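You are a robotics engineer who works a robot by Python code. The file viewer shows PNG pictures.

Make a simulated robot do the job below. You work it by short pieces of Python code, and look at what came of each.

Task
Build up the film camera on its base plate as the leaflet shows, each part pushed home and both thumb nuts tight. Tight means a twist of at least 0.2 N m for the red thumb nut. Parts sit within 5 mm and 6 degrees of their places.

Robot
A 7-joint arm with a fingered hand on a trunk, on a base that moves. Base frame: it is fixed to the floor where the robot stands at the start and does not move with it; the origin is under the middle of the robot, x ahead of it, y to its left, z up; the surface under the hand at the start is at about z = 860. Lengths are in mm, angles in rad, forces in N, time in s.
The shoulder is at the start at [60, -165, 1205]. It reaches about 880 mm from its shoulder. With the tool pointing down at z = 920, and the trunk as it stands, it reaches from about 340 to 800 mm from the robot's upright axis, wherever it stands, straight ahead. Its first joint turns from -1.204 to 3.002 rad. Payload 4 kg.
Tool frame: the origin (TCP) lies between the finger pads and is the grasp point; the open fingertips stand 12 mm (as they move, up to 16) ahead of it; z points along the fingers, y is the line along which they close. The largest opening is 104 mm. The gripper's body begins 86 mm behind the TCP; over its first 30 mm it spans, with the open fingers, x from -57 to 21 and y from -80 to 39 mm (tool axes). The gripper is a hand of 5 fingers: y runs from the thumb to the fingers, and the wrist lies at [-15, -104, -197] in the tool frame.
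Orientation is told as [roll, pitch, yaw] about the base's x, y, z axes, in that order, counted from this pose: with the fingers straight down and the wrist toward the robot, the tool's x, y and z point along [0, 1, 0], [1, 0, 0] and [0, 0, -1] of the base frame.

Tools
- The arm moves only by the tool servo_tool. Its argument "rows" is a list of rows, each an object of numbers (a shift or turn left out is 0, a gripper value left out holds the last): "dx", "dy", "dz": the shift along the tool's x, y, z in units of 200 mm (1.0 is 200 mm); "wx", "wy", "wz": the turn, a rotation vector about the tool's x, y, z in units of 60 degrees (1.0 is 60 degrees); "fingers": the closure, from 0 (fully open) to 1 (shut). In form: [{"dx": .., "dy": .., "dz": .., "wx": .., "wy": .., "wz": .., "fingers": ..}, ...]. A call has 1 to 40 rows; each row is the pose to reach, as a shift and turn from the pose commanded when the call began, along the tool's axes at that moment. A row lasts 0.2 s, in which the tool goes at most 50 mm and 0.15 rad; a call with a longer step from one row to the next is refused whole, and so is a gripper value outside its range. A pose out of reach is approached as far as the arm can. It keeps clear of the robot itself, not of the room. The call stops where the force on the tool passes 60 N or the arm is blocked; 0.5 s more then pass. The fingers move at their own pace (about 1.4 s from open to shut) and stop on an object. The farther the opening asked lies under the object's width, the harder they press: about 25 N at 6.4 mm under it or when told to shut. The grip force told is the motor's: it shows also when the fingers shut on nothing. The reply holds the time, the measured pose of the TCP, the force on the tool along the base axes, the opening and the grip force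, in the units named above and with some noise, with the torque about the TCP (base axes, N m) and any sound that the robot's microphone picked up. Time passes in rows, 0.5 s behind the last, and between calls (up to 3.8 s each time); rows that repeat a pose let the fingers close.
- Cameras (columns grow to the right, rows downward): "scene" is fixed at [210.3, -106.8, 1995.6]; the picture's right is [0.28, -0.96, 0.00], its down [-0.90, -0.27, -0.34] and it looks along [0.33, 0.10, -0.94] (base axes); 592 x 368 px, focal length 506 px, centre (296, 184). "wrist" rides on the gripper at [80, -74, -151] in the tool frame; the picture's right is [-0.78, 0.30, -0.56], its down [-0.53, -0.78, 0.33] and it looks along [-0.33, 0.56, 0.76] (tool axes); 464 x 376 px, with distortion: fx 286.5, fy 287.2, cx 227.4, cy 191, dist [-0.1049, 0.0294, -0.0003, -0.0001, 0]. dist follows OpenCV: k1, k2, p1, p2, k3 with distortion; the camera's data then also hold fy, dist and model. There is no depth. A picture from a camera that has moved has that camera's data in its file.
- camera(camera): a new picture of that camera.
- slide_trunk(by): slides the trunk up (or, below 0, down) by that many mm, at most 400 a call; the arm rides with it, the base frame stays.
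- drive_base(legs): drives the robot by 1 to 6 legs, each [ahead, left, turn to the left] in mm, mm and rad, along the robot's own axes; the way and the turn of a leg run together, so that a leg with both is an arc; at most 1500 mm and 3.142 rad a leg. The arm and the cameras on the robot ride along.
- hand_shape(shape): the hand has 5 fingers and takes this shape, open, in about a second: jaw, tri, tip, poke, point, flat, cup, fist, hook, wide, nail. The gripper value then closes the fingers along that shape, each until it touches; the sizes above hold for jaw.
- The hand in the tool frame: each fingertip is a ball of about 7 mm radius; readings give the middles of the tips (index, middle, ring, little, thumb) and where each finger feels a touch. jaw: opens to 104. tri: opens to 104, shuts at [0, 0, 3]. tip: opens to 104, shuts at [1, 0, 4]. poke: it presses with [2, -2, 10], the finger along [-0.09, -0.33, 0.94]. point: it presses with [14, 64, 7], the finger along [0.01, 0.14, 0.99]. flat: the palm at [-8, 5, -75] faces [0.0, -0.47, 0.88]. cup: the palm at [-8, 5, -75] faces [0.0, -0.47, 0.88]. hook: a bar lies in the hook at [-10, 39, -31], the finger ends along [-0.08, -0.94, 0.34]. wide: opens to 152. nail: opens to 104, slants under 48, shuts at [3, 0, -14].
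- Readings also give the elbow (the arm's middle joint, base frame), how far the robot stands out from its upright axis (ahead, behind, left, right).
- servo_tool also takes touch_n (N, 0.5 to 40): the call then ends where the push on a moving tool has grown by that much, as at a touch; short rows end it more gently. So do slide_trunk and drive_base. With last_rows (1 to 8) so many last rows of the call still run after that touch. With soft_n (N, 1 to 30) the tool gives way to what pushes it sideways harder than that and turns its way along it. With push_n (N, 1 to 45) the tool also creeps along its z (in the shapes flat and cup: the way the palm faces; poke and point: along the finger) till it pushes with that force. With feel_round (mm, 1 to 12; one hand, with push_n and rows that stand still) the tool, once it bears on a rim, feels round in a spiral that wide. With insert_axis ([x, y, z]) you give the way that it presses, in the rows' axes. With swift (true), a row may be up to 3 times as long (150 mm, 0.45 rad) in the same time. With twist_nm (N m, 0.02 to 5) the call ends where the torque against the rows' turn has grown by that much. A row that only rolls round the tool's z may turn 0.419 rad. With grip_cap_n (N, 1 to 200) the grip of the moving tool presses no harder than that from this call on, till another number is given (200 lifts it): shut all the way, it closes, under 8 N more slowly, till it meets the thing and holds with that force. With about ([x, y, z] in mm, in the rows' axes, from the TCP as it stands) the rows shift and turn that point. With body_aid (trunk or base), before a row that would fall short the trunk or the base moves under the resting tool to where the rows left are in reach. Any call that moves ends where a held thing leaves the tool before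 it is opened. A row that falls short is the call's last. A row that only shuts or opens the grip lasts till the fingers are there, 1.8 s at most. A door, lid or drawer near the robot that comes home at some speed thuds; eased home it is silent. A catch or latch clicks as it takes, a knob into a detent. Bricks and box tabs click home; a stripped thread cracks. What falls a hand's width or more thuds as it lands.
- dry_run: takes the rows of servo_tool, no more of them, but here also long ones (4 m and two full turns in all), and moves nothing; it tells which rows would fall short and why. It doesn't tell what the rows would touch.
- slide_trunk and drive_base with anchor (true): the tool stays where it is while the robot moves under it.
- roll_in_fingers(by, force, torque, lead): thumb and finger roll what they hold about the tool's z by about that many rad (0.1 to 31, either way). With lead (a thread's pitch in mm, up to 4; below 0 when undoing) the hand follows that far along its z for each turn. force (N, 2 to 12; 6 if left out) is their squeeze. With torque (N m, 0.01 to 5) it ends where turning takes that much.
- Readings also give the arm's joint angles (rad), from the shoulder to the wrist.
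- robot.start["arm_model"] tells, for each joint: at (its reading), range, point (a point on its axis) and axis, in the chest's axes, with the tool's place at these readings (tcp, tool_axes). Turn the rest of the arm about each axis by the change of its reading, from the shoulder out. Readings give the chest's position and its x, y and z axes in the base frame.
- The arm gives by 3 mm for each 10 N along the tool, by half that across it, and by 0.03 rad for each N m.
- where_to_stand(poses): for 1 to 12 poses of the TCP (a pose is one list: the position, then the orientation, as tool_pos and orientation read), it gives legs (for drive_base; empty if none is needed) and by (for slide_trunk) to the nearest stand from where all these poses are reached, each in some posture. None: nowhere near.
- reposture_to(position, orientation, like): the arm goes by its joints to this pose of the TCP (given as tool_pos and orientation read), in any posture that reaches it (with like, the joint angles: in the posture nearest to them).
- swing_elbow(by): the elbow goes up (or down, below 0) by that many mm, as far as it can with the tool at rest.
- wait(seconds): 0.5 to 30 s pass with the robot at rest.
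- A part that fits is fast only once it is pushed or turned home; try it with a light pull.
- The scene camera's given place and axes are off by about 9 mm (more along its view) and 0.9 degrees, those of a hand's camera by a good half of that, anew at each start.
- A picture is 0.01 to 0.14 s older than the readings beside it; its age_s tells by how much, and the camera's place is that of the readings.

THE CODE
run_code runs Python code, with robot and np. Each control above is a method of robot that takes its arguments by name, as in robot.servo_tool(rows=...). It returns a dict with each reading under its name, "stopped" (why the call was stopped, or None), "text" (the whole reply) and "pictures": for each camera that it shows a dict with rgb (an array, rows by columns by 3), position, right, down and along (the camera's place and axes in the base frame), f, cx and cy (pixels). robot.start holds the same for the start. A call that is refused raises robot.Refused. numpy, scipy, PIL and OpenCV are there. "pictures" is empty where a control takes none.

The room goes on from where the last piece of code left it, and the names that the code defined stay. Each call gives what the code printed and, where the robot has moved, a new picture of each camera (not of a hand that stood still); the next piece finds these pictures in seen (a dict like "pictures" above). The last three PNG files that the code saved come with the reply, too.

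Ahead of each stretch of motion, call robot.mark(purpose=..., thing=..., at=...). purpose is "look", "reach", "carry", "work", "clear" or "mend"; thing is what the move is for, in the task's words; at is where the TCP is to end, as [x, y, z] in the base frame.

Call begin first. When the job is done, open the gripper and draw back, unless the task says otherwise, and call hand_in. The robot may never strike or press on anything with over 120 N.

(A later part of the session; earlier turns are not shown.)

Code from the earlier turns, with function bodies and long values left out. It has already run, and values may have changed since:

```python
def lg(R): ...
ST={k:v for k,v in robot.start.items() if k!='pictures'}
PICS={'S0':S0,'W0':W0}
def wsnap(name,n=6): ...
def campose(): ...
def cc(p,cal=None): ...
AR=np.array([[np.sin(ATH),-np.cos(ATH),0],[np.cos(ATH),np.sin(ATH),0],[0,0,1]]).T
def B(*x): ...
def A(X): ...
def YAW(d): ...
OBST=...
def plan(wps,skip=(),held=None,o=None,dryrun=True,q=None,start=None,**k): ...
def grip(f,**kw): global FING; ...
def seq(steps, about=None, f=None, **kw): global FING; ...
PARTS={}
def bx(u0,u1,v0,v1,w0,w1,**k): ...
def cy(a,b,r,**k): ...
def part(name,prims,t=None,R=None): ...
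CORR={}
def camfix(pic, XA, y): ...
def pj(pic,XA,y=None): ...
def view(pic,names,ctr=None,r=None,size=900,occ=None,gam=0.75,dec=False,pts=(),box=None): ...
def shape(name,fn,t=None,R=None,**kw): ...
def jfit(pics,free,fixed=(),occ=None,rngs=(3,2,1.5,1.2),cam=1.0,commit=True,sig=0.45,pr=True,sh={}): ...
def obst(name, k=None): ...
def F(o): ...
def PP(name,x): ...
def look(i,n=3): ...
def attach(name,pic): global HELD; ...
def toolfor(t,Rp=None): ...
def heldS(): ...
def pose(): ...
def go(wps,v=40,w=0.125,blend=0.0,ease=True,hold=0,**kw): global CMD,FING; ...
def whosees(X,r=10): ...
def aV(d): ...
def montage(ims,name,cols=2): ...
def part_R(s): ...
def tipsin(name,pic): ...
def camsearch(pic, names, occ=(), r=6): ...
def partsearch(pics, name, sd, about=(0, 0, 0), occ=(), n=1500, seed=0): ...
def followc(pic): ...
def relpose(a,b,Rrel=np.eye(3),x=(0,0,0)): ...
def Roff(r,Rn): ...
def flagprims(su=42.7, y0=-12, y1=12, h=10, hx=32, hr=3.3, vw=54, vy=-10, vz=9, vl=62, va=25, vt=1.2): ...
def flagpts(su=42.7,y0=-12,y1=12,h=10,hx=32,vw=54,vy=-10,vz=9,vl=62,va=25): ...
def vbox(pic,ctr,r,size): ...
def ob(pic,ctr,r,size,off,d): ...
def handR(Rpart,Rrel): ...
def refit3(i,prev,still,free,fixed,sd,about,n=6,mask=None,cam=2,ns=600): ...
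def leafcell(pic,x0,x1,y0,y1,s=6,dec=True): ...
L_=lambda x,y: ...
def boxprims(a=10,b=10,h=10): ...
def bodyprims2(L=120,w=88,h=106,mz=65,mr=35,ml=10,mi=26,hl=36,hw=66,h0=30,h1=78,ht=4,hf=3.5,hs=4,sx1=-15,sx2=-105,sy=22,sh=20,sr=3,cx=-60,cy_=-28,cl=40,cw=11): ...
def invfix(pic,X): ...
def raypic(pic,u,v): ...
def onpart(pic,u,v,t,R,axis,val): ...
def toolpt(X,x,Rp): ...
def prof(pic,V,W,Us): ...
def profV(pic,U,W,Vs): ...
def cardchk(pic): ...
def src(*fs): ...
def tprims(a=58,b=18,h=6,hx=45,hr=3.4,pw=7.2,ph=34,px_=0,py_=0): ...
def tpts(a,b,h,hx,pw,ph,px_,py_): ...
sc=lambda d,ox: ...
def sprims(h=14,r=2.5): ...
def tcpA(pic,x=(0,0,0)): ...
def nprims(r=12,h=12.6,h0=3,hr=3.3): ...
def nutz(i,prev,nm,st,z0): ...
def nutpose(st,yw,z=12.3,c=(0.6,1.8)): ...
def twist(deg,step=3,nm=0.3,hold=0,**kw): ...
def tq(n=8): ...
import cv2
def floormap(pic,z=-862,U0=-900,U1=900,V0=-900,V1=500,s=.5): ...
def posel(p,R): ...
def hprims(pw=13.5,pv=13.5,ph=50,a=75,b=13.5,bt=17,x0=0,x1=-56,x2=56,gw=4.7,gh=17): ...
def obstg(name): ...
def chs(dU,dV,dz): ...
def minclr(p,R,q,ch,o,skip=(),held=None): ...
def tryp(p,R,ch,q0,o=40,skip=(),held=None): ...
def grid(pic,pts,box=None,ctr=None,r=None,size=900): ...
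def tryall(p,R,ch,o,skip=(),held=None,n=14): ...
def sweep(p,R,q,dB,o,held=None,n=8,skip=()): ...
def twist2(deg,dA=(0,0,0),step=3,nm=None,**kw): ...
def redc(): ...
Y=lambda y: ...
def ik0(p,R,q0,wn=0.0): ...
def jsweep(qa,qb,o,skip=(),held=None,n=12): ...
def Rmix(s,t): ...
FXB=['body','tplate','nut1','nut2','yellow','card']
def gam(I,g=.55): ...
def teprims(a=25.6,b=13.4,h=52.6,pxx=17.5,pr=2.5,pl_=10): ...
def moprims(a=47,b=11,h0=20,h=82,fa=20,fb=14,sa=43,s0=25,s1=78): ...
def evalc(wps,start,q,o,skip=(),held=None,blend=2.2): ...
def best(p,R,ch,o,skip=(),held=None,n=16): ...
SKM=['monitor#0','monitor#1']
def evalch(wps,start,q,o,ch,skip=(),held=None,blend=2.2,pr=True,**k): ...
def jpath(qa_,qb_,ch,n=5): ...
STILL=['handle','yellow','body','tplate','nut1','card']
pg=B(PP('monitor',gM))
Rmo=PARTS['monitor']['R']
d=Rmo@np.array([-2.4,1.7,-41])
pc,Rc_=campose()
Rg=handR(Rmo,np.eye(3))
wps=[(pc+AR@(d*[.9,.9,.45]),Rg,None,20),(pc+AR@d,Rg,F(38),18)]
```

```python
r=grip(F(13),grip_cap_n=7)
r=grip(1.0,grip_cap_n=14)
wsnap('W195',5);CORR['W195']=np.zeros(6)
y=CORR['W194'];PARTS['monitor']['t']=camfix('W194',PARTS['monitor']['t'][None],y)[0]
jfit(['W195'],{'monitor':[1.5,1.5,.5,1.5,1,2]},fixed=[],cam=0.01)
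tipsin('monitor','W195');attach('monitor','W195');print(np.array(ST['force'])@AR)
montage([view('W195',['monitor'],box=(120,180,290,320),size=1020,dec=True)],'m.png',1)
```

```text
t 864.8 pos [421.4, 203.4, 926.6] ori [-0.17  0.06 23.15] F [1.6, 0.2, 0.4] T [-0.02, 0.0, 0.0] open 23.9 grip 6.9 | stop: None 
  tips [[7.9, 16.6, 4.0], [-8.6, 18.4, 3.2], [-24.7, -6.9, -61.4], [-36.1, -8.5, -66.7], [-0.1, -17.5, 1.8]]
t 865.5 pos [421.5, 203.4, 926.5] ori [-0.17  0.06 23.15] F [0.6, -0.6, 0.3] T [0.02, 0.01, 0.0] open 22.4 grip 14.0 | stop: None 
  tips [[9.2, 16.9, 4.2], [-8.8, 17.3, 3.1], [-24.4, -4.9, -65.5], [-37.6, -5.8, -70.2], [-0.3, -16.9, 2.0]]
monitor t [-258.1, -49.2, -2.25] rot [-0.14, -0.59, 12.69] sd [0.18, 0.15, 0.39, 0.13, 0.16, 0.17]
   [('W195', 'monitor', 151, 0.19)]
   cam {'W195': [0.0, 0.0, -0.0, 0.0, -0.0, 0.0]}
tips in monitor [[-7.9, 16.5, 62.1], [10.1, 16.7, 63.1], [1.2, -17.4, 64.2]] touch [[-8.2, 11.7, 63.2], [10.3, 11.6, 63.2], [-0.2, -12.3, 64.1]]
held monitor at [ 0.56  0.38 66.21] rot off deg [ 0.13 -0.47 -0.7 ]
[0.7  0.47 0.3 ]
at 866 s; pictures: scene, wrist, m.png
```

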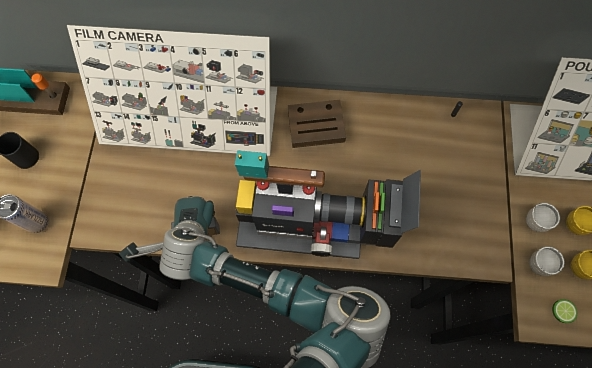

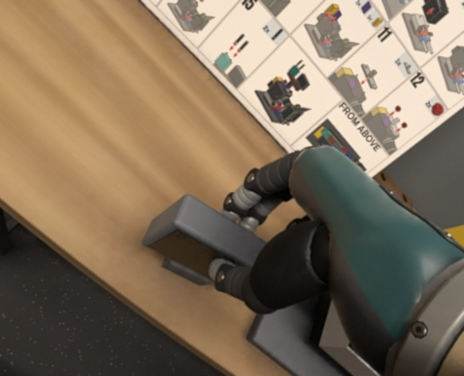

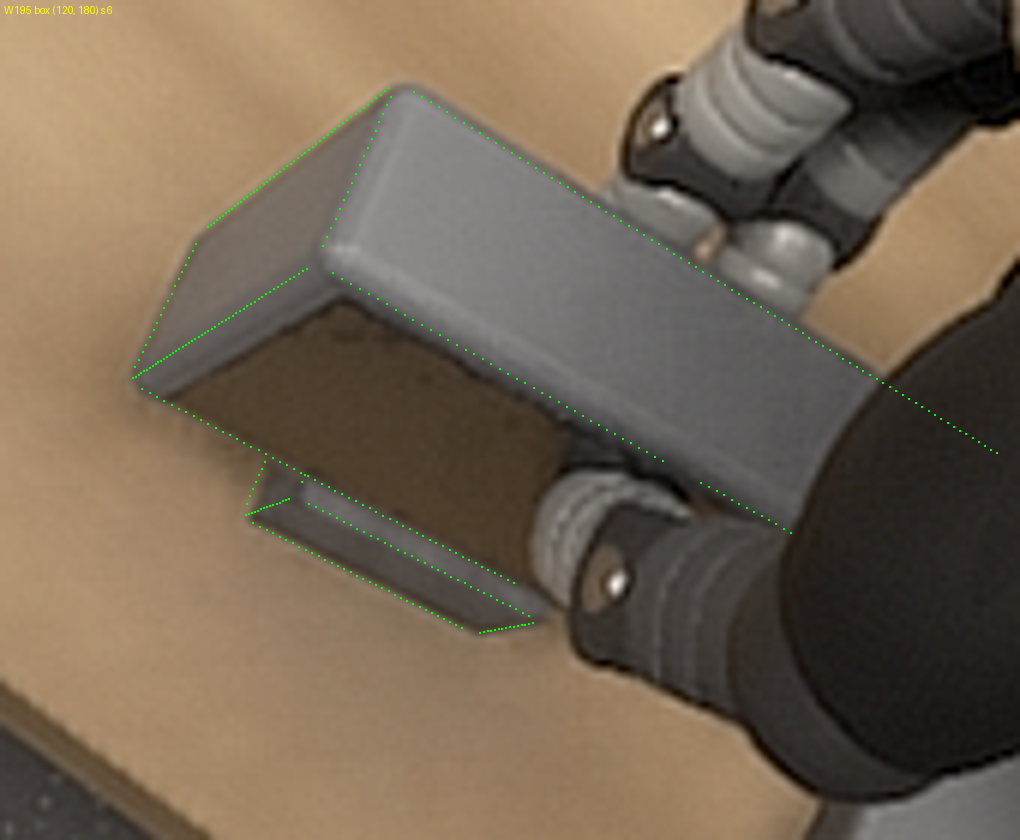

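```python
for k in SKM: OBST.pop(k,None)
pegR=PP('handle',[-55,0,74.7]);Rbar=aV(-0.7)@YAW(-0.5)
pc,Rc_=campose();pT,RT=toolfor(pegR+[0,0,17+11],Rbar);print(A(pT))
wps=[(pc+AR@[0,0,60],Rc_,None,25),(B([-225,-55,290]),RT),(B([-110,-45,365]),RT),(pT+AR@[-12,-22,14],RT),(pT,RT,None,22)]
ps,qs=plan(wps,o=24,held=heldS(),blend=2.0,skip=['table'])
```

```text
[ -5.51  16.29 355.61]
rows 16 err 0.0 q [1.24, 1.2, -1.07, 2.0, 1.08, -1.33, 0.79] margin [1.7, 1.01, 1.08, 0.23, 1.77, 0.3, 1.66] elbowA [ 209.16 -327.2   481.96]
clear: [('teal#0', 14, 'row12', 's44'), ('handle#2', 14, 'row15', 's85'), ('teal#2', 22, 'row12', 's69'), ('handle#1', 27, 'row15', 's96'), ('teal#1', 37, 'row11', 's69')]
every row is in reach
at 866 s; pictures: scene, wrist
```

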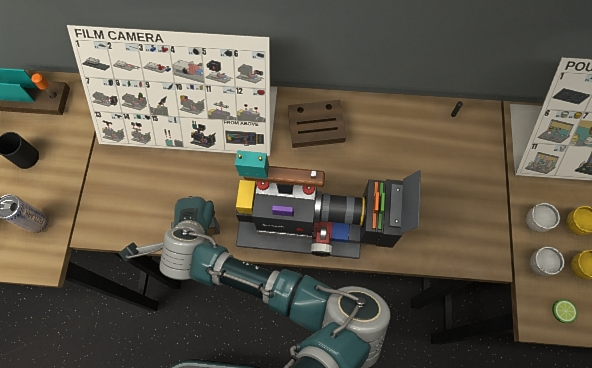

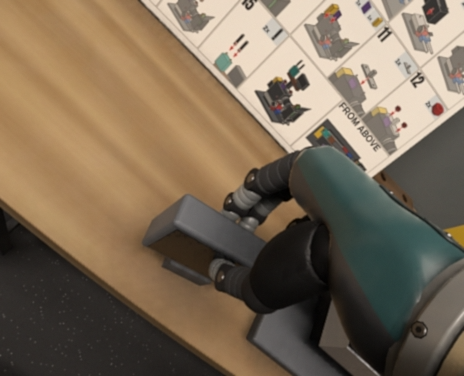

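```python
wps=[(pc+AR@[0,0,60],Rc_,None,25),(B([-225,-55,290]),RT),(B([-115,-55,368]),RT),(pT+AR@[-8,-34,16],RT),(pT,RT,None,22)]
ps,qs=plan(wps,o=24,held=heldS(),blend=2.0,skip=['table'],dryrun=False)
robot.mark(purpose='carry',thing='monitor',at=toolfor(pegR,Rbar)[0].round().tolist())
r=go(wps,blend=2.0)
pics=look(196,6);CORR['S196']=CORR['S193'].copy();CORR['W196']=np.array([0.5,0,2,0,0,0.])
STILL=['handle','teal','yellow','body','tplate','nut1','nut2','card']
followc('W196');camsearch('W196',STILL,['monitor'],r=5);followc('W196')
montage([view('W196',['monitor']+STILL,box=(30,130,310,376),size=900),view('S196',['monitor']+STILL,box=(220,110,360,230),size=840)],'m.png',2)
```

```text
rows 17 err 0.0 q [1.24, 1.2, -1.07, 2.0, 1.08, -1.33, 0.79] margin [1.69, 1.01, 1.08, 0.22, 1.76, 0.3, 1.66] elbowA [ 209.21 -327.24  482.22]
clear: [('handle#2', 14, 'row15', 's91'), ('teal#0', 26, 'row13', 's69'), ('handle#1', 27, 'row16', 's96'), ('teal#2', 35, 'row13', 's69'), ('yellow#0', 41, 'row5', 's79')]
t 869.4 pos [532.7, -32.0, 1219.4] ori [-0.11 -0.11  9.85] F [0.7, -0.3, -2.2] T [0.0, -0.02, 0.03] open 21.0 grip 14.1 | stop: None 
  atA [ -4.38  14.72 356.34] errA [ 1.14 -1.57  0.74] [ 0.06  0.16 -0.19] FA [ 0.43  0.63 -2.2 ] q [1.136, 1.175, -0.944, 2.016, 1.049, -1.381, 0.787]
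camsearch W196 [-0.1 -0.3  1.9  0.   0.   0. ] score 6.09
at 869 s; pictures: scene, wrist, m.png
```

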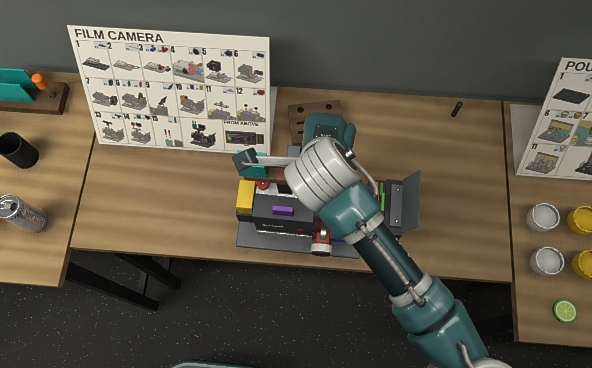

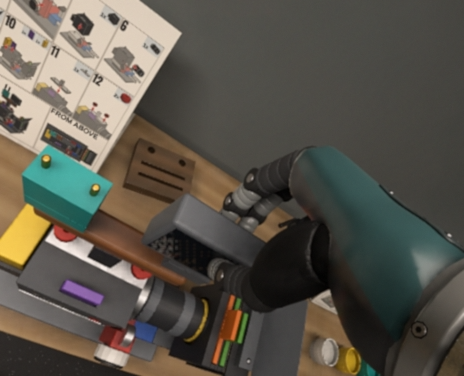

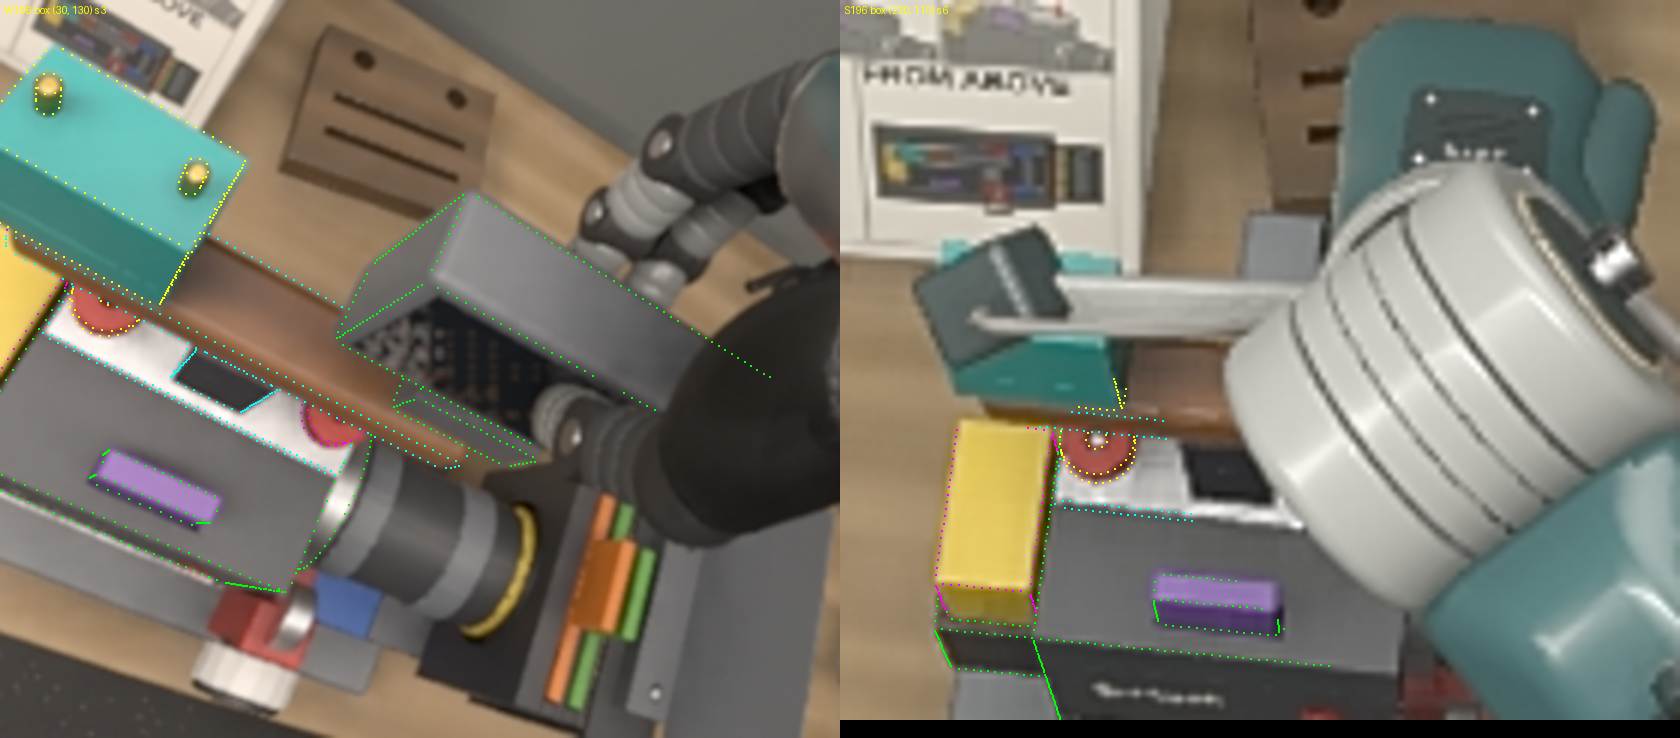

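```python
jfit(['W196','W192','S193'],{'teal':[1,1,1,1,1,1],'handle':[.7,.7,.3,1,1,1]},fixed=FXB,occ=['monitor'],cam=2)
relpose('teal','handle',YAW(180))
followc('W196');print('pred',PARTS['monitor']['t'],np.degrees(lg(PARTS['monitor']['R'])))
jfit(['W196'],{'monitor':[.7,.7,.7,.7,.7,.7]},fixed=['handle','teal']+FXB,cam=2)
print('peg',PP('handle',[-55,0,74.7]),PP('handle',[-55,0,91.7]),np.degrees(lg(PARTS['handle']['R']@YAW(180))));tipsin('monitor','W196')
montage([view('W196',['monitor']+STILL,box=(120,185,270,305),size=1050,dec=True),view('W196',['monitor']+STILL,box=(10,135,130,255),size=840,dec=True)],'m.png',2)
```

```text
teal t [-116.28, 19.31, 260.83] rot [-0.22, -1.52, -0.44] sd [0.13, 0.12, 0.26, 0.11, 0.12, 0.12]
handle t [-59.48, 18.08, 185.7] rot [-2.98, -0.42, 178.92] sd [0.16, 0.13, 0.26, 0.13, 0.23, 0.15]
   [('W196', 'teal', 153, 0.2), ('W196', 'handle', 133, 0.19), ('W196', 'body', 146, 0.15), ('W196', 'tplate', 69, 0.35), ('W196', 'nut1', 19, 0.44), ('W196', 'nut2', 19, 0.21), ('W196', 'yellow', 31, 0.12), ('W196', 'card', 36, 0.59), ('W192', 'teal', 147, 0.17), ('W192', 'handle', 45, 0.11), ('W192', 'body', 226, 0.19), ('W192', 'tplate', 78, 0.18), ('W192', 'nut1', 32, 0.34), ('W192', 'yellow', 67, 0.26), ('W192', 'card', 41, 0.49), ('S193', 'teal', 93, 0.16), ('S193', 'handle', 90, 0.19), ('S193', 'body', 156, 0.22), ('S193', 'tplate', 48, 0.27), ('S193', 'nut1', 21, 0.36), ('S193', 'nut2', 22, 0.29), ('S193', 'yellow', 35, 0.21), ('S193', 'card', 25, 0.29)]
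   cam {'W196': [-0.13, -1.4, 1.71, 0.14, 0.0, -0.32], 'W192': [-0.52, -1.21, 1.62, -0.01, 0.04, -0.32], 'S193': [-0.9, -0.85, -0.29, 0.0, 0.0, -0.0]}
  teal in handle [54.28, -0.57, 76.98] rot err [0.48, -0.39, 0.62]
pred [ -5.28  16.77 287.97] [ 0.   -0.49 -0.47]
monitor t [-5.8, 17.69, 287.48] rot [0.58, -0.49, -0.93] sd [0.21, 0.18, 0.47, 0.13, 0.17, 0.19]
   [('W196', 'monitor', 141, 0.25), ('W196', 'handle', 133, 0.19), ('W196', 'teal', 153, 0.21), ('W196', 'body', 146, 0.16), ('W196', 'tplate', 69, 0.35), ('W196', 'nut1', 19, 0.44), ('W196', 'nut2', 19, 0.2), ('W196', 'yellow', 31, 0.1), ('W196', 'card', 36, 0.58)]
   cam {'W196': [-0.12, -1.29, 1.58, 0.13, 0.0, -0.31]}
peg [ -7.01  16.74 262.19] [ -7.58  16.67 279.18] [ 0.27 -1.91 -1.05]
tips in monitor [[-7.5, 16.1, 62.6], [10.5, 16.4, 63.6], [0.6, -17.8, 64.2]] touch [[-7.7, 10.1, 63.8], [10.9, 10.7, 64.1], [1.0, -13.0, 63.2]]
montage scaled by 0.943
at 869 s; pictures: m.png
```

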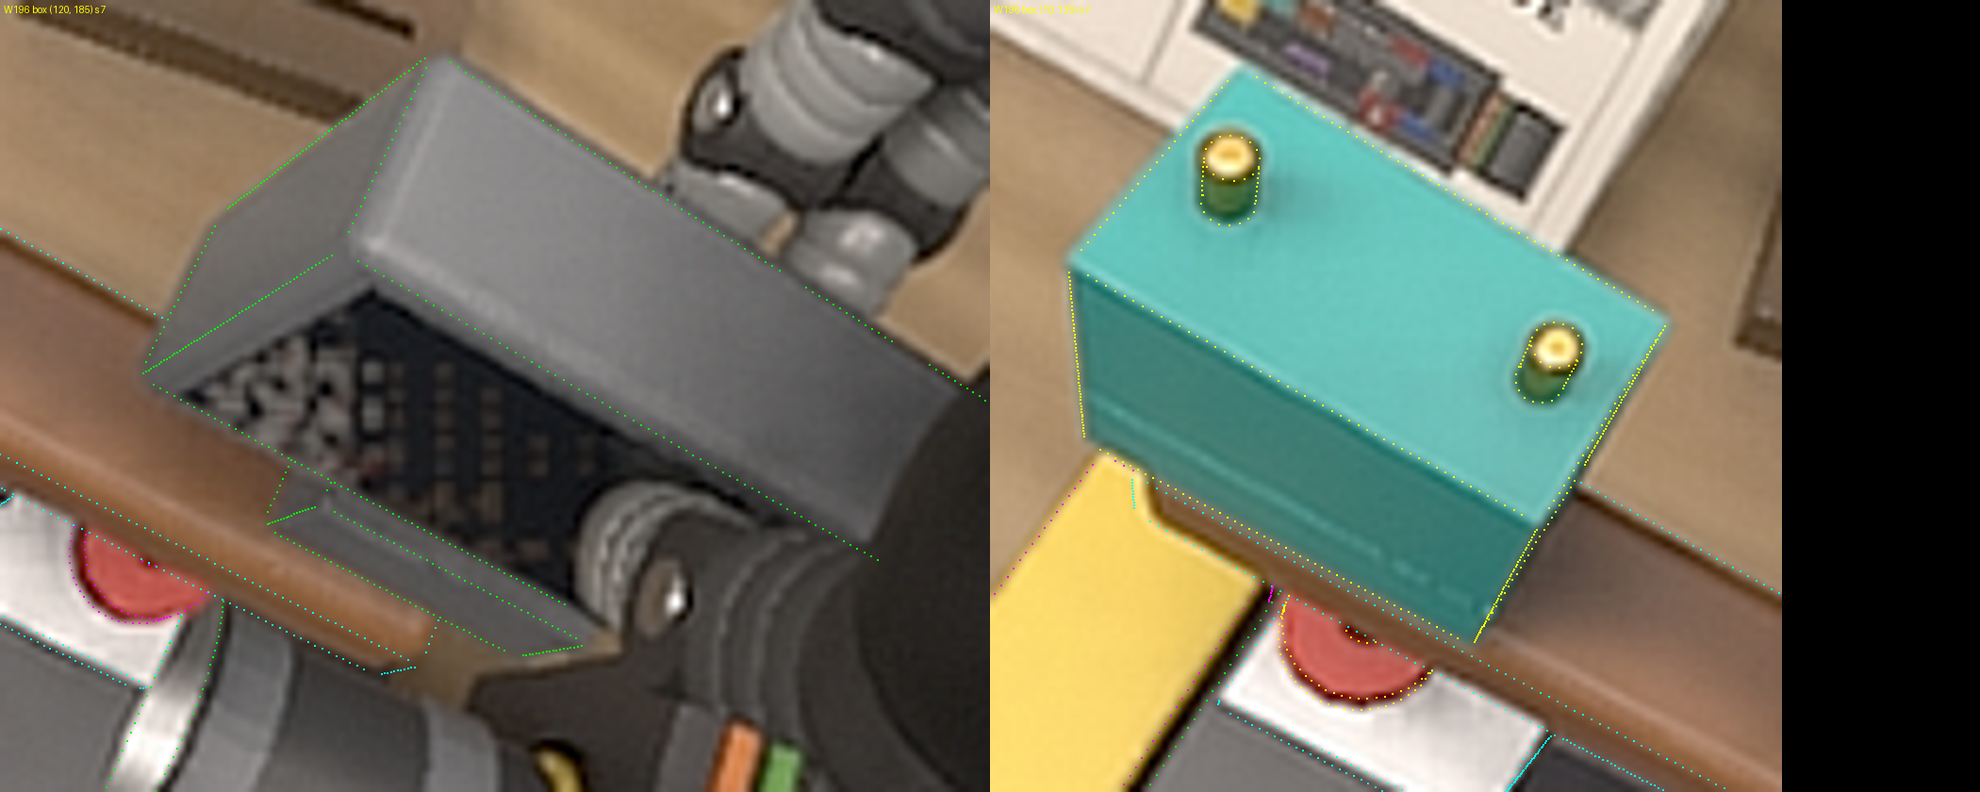

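```python
def shiftpx(a,b,box):
    Ia=cc(a)['fl'].astype(np.float32).mean(2);Ib=cc(b)['fl'].astype(np.float32).mean(2)
    x0,y0,x1,y1=box;Tm=Ia[y0:y1,x0:x1];w_=np.array([[1,0,x0],[0,1,y0]],np.float32)
    cc_,w_=cv2.findTransformECC(Tm,Ib,w_,cv2.MOTION_TRANSLATION,(3,100,1e-5),None,1);return w_[:,2]-[x0,y0],cc_
import cv2
u=pj('S185',np.array([-4.4,16.9,277.]))[0];print(u)
Jp=np.array([(pj('S185',np.array([-4.4,16.9,277.])+d)[0]-u) for d in np.eye(3)]).T;print(Jp)
for nm,box in [('peg',(int(u[0])-5,int(u[1])-4,int(u[0])+6,int(u[1])+7)),('barend',(int(u[0])+4,int(u[1])-6,int(u[0])+16,int(u[1])+16)),('card',(268,200,298,220))]:
    for b in ['S186','S189','S193','S194']:
        try:
            if b not in PICS: continue
            s,c_=shiftpx('S185',b,box);print(nm,b,s.round(2),round(c_,3),'mm',np.linalg.solve(Jp[:,:2],s).round(2))
        except Exception as e: print(nm,b,'x')
```

```text
[314.3  173.28]
[[ 0.56  0.05  0.01]
 [ 0.05 -0.52 -0.2 ]]
peg S186 [ 0.01 -0.04] 0.995 mm [0.   0.07]
peg S189 [0.03 0.02] 0.997 mm [ 0.05 -0.03]
peg S193 [-1.25 -0.31] 0.961 mm [-2.28  0.38]
barend S186 [ 0.1  -0.07] 0.978 mm [0.17 0.16]
barend S189 [-0.06 -0.13] 0.986 mm [-0.14  0.24]
barend S193 [-0.78 -0.31] 0.969 mm [-1.45  0.46]
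card S186 [ 0.39 -0.4 ] 0.707 mm [0.63 0.84]
card S189 [-9.78 -6.2 ] 0.293 mm [-18.47  10.18]
card S193 [-0.05 -0.05] 0.998 mm [-0.09  0.09]
at 869 s; pictures: none, as the robot has not moved
```

```python
attach('monitor','W196')
ab=PARTS['monitor']['t'].copy()
st=[([-0.8,-0.2,-4],[0,0,0])]+[([-0.9,-0.3,-z],[0,0,0]) for z in (7,10,13,17,21,25,28,31)]
r=seq(st,about=ab,touch_n=3)
pics=look(197,5);CORR['S197']=CORR['S193'].copy();CORR['W197']=CORR['W196'].copy()
followc('W197');camsearch('W197',FXB,['monitor','teal','handle'],r=2);followc('W197')
jfit(['W197'],{'monitor':[1,1,1,1,1,1],'teal':[1.5,1,1,1,1.5,1],'handle':[.5,.5,.3,1,1.5,1]},fixed=FXB,cam=2)
relpose('monitor','handle',YAW(180));relpose('teal','handle',YAW(180));tipsin('monitor','W197')
montage([view('W197',['monitor']+STILL,box=(10,135,270,315),size=1560,dec=True)],'m.png',1)
```

```text
held monitor at [ 1.11  1.34 66.86] rot off deg [-0.43 -0.46 -0.25]
t 871.9 pos [532.0, -31.2, 1191.4] ori [-0.11 -0.23  9.85] F [0.1, -0.4, 0.8] T [0.0, -0.01, 0.02] open 21.0 grip 14.3 | stop: stopped in row 9: the force on the tool changed by as much as was asked; the commanded pose now lies on the row's line, as far along as the tool got {'stopped in row 9': "the force on the tool changed by as much as was asked; the commanded pose now lies on the row's line, as far along as the tool got"}
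  moved [ -1.76   0.08 -26.06] [-0.02 -0.04 -0.03] nowA [ -6.21  14.82 330.02] FA [0.41 0.02 0.8 ] TA [0.01, -0.0, 0.02]
camsearch W197 [-1.7 -1.   1.5  0.1  0.  -0.3] score 6.24
monitor t [-5.58, 18.33, 260.95] rot [1.1, -1.15, -1.32] sd [0.29, 0.22, 0.6, 0.16, 0.21, 0.2]
teal t [-116.9, 19.13, 263.36] rot [-0.12, -1.54, -1.52] sd [0.35, 0.2, 0.52, 0.14, 0.37, 0.23]
handle t [-59.47, 18.04, 185.65] rot [-6.0, -0.57, 177.89] sd [0.18, 0.18, 0.29, 0.17, 0.29, 0.2]
   [('W197', 'monitor', 126, 0.16), ('W197', 'teal', 105, 0.12), ('W197', 'handle', 135, 0.21), ('W197', 'body', 153, 0.15), ('W197', 'tplate', 72, 0.37), ('W197', 'nut1', 27, 0.38), ('W197', 'nut2', 21, 0.14), ('W197', 'yellow', 34, 0.13), ('W197', 'card', 36, 0.51)]
   cam {'W197': [-0.68, -0.95, 2.11, 0.09, 0.17, -0.32]}
  monitor in handle [-58.79, -2.73, 71.49] rot err [-0.71, -2.72, 0.66]
  teal in handle [52.08, 0.33, 81.4] rot err [0.5, -2.32, 0.49]
tips in monitor [[-7.8, 15.8, 62.8], [10.2, 16.3, 63.6], [0.6, -17.9, 64.6]] touch [[-7.6, 11.4, 63.2], [11.0, 11.0, 63.9], [0.7, -13.1, 64.5]]
at 872 s; pictures: scene, wrist, m.png
```

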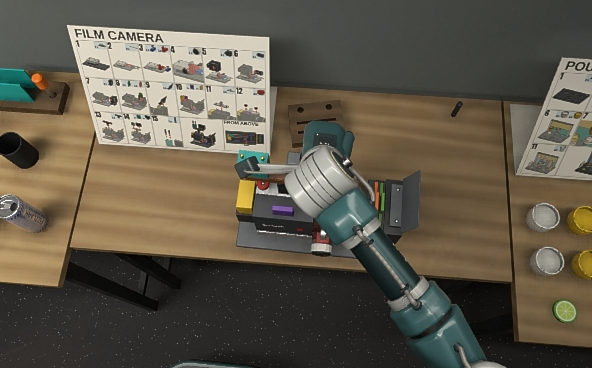

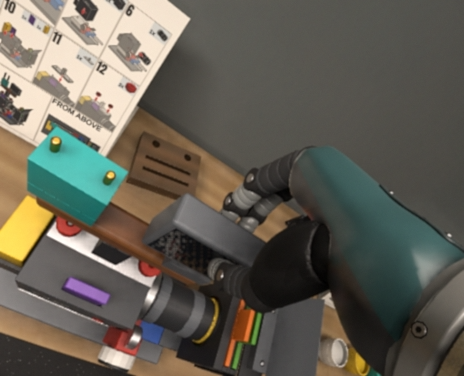

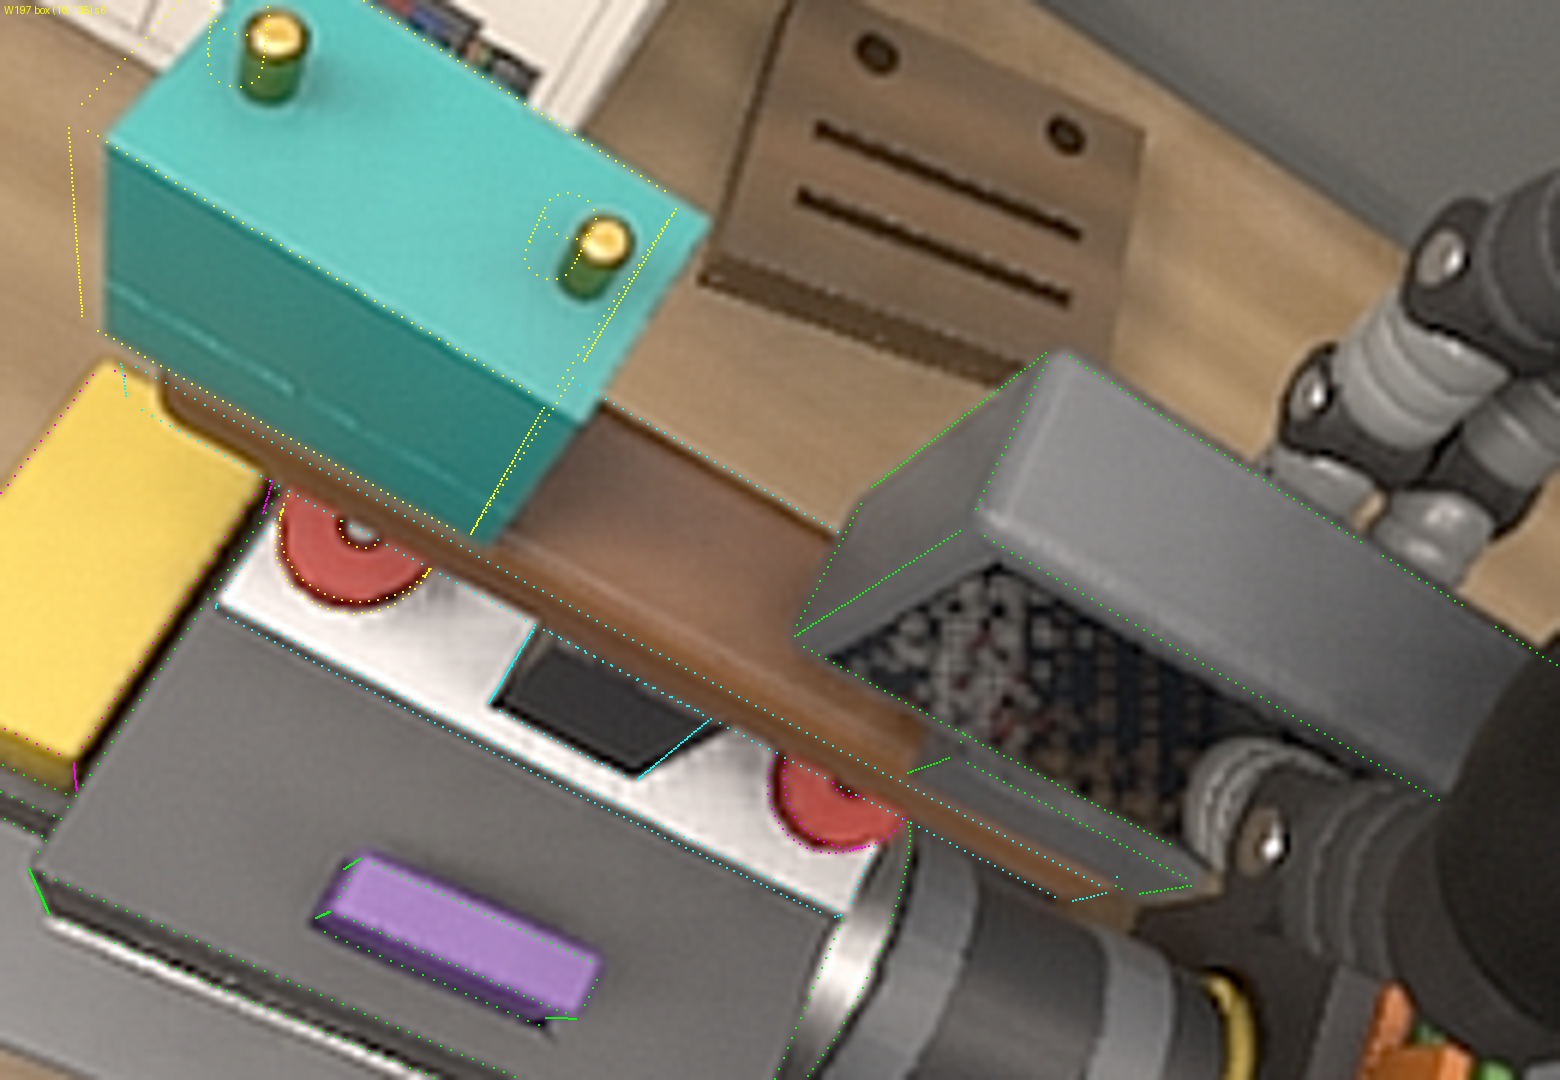

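```python
robot.mark(purpose='work',thing='monitor',at=(pose()[0]+[0,0,-2]).round().tolist())
r=seq([([0.3,0,-z],[0,0,0]) for z in (1.5,3,4.5,6,7.5)],touch_n=10)
print([l for l in r['text'].split('\n') if 'sound' in l or 'heard' in l])
wsnap('W198',5);CORR['W198']=CORR['W197'].copy()
PARTS['handle']['t']=np.array([-59.6,17.7,185.5]);PARTS['handle']['R']=aV(0.2)@YAW(179.4)
PARTS['teal']['t']=PP('handle',[55.4,-1,75.8]);PARTS['teal']['R']=aV(0.2)@YAW(-0.6)
followc('W198');camsearch('W198',FXB,['monitor','teal','handle'],r=2);followc('W198')
partsearch(['W198'],'teal',[1.5,.7,1,.5,1,.5],about=PARTS['teal']['t'],occ=['monitor'],n=400)
jfit(['W198'],{'monitor':[1,1,1,1,1,1],'teal':[1.5,1,1,1,1.5,1],'handle':[.3,.3,.3,.5,.7,.5]},fixed=FXB,cam=2)
relpose('monitor','handle',YAW(180));relpose('teal','handle',YAW(180));tipsin('monitor','W198')
montage([view('W198',['monitor']+STILL,box=(10,115,270,315),size=1560,dec=True)],'m.png',1)
```

```text
t 873.8 pos [533.0, -30.3, 1191.7] ori [-0.06 -0.63  9.63] F [0.1, -1.5, 1.5] T [0.0, -0.03, 0.01] open 21.5 grip 13.7 | stop: stopped in row 5: the force on the tool changed by as much as was asked; the commanded pose now lies on the row's line, as far along as the tool got {'stopped in row 5': "the force on the tool changed by as much as was asked; the commanded pose now lies on the row's line, as far along as the tool got"}
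  moved [ 1.27 -0.4  -1.43] [ 0.35  0.12 -0.07] nowA [ -4.94  14.42 328.6 ] FA [ 1.49 -0.19  1.5 ] TA [0.03, -0.01, 0.01]
[]
camsearch W198 [ 0.9 -2.3  2.   0.1  0.2 -0.3] score 6.27
partsearch teal [-0.6 -0.   0.6 -0.2 -0.1  0. ] score 5.98 from 5.80 [np.float64(5.96), np.float64(5.98), np.float64(5.98), np.float64(5.96), np.float64(5.97)]
monitor t [-5.5, 19.39, 260.37] rot [1.07, -1.19, -0.69] sd [0.28, 0.21, 0.6, 0.15, 0.21, 0.19]
teal t [-114.31, 18.42, 263.69] rot [-0.04, -0.46, -0.57] sd [0.24, 0.17, 0.39, 0.13, 0.2, 0.19]
handle t [-59.96, 18.08, 185.43] rot [-0.15, -0.22, 179.29] sd [0.17, 0.15, 0.29, 0.15, 0.27, 0.16]
   [('W198', 'monitor', 144, 0.17), ('W198', 'teal', 148, 0.15), ('W198', 'handle', 142, 0.24), ('W198', 'body', 152, 0.14), ('W198', 'tplate', 72, 0.28), ('W198', 'nut1', 28, 0.36), ('W198', 'nut2', 22, 0.22), ('W198', 'yellow', 34, 0.13), ('W198', 'card', 37, 0.58)]
   cam {'W198': [0.74, -2.28, 1.04, 0.08, 0.13, -0.35]}
  monitor in handle [-54.56, -2.17, 74.84] rot err [-0.94, 1.09, 0.02]
  teal in handle [54.22, 0.14, 78.35] rot err [0.18, 0.37, 0.15]
tips in monitor [[-8.0, 15.8, 63.1], [10.0, 16.1, 63.9], [1.3, -18.0, 66.1]] touch [[-8.1, 11.0, 64.0], [10.4, 10.6, 63.7], [1.3, -13.1, 63.9]]
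at 874 s; pictures: scene, wrist, m.png
```

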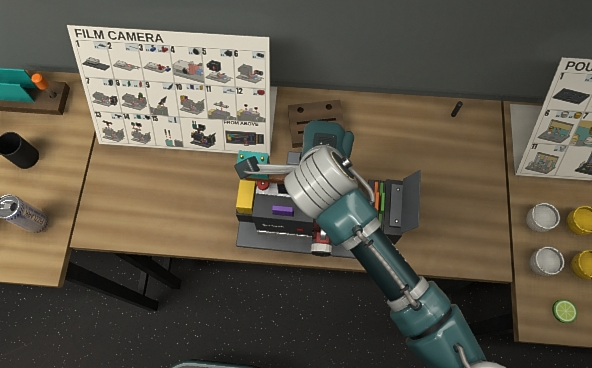

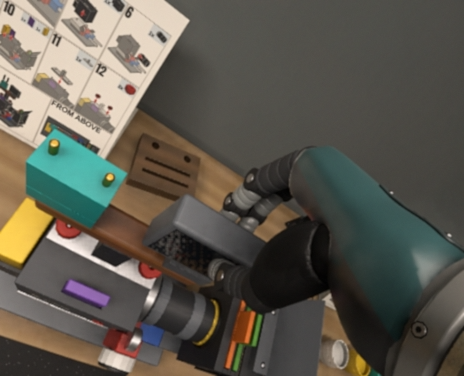

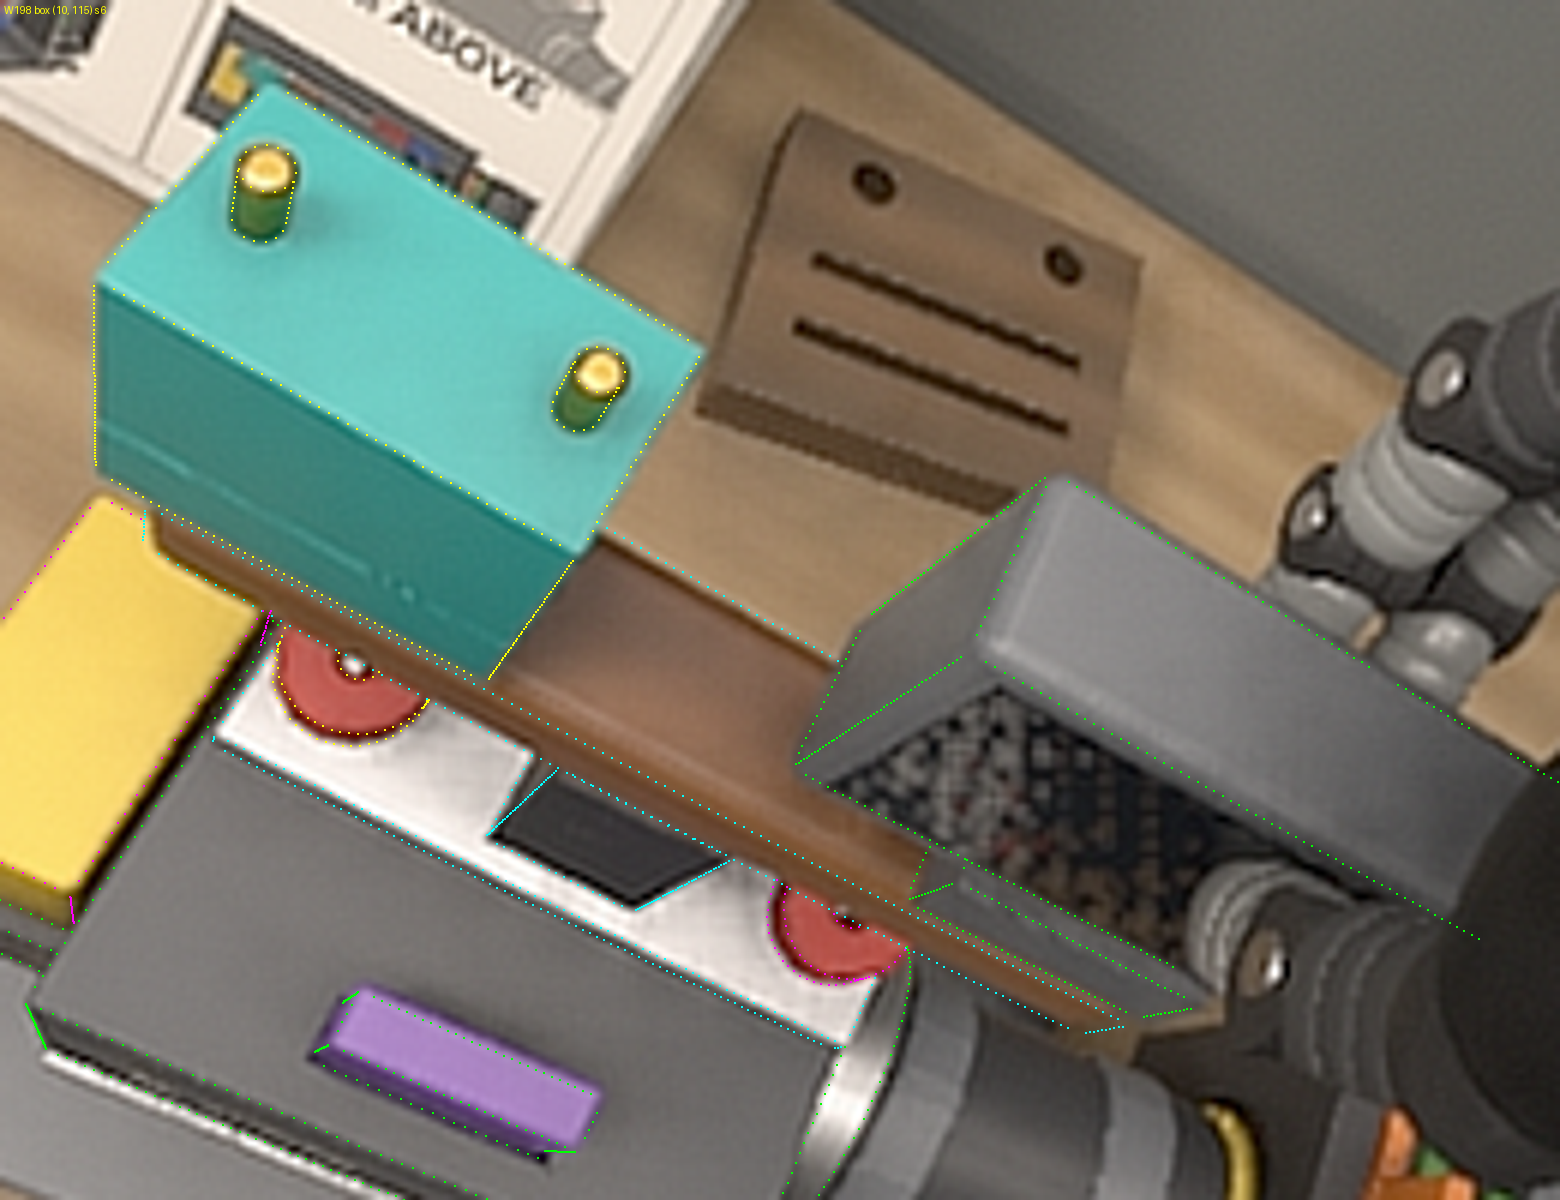

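```python
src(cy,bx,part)
def anprims(r=6,h=61,e=1.2): return [cy([0,0,0],[0,0,h],r)]
shape('an1',anprims,t=np.array([-156,96.5,0.]),R=np.eye(3));shape('an2',anprims,t=np.array([319,315.6,0.]),R=np.eye(3))
w1=whosees([-156,96.5,30]);w2=whosees([319,315.6,30]);print(w1[:25]);print(w2[:15])
ims=[view(p,['an1'],ctr=[-156,96.5,30],r=42,size=500,gam=0.6) for p in ['W186','W187','W188','W189','W190','W151','W153','W166'] ]
montage(ims,'m.png',4)
ims=[view(p,['an2'],ctr=[319,315.6,30],r=42,size=500,gam=0.6) for p in ['W156','W157','W158','W159','W47','W32','S193'] ]
montage(ims,'m2.png',4)
```

```text
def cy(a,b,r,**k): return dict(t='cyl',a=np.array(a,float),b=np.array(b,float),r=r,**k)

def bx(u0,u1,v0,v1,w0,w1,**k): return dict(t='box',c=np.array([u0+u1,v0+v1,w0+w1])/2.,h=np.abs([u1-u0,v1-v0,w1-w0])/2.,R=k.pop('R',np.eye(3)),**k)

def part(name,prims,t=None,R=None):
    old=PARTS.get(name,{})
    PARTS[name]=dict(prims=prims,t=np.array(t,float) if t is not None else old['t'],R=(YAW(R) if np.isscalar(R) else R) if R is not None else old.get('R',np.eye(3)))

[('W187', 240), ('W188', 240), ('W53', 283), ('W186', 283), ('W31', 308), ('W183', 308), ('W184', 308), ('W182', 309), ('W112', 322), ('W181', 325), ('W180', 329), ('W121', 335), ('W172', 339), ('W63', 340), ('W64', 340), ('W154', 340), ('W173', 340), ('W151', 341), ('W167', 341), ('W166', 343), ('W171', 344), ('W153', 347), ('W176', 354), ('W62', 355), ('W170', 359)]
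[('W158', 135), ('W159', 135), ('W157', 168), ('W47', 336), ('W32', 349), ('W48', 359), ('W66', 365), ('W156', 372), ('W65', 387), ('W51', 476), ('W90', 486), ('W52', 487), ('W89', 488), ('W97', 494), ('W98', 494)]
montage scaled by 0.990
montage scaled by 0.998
at 874 s; pictures: m.png, m2.png
```

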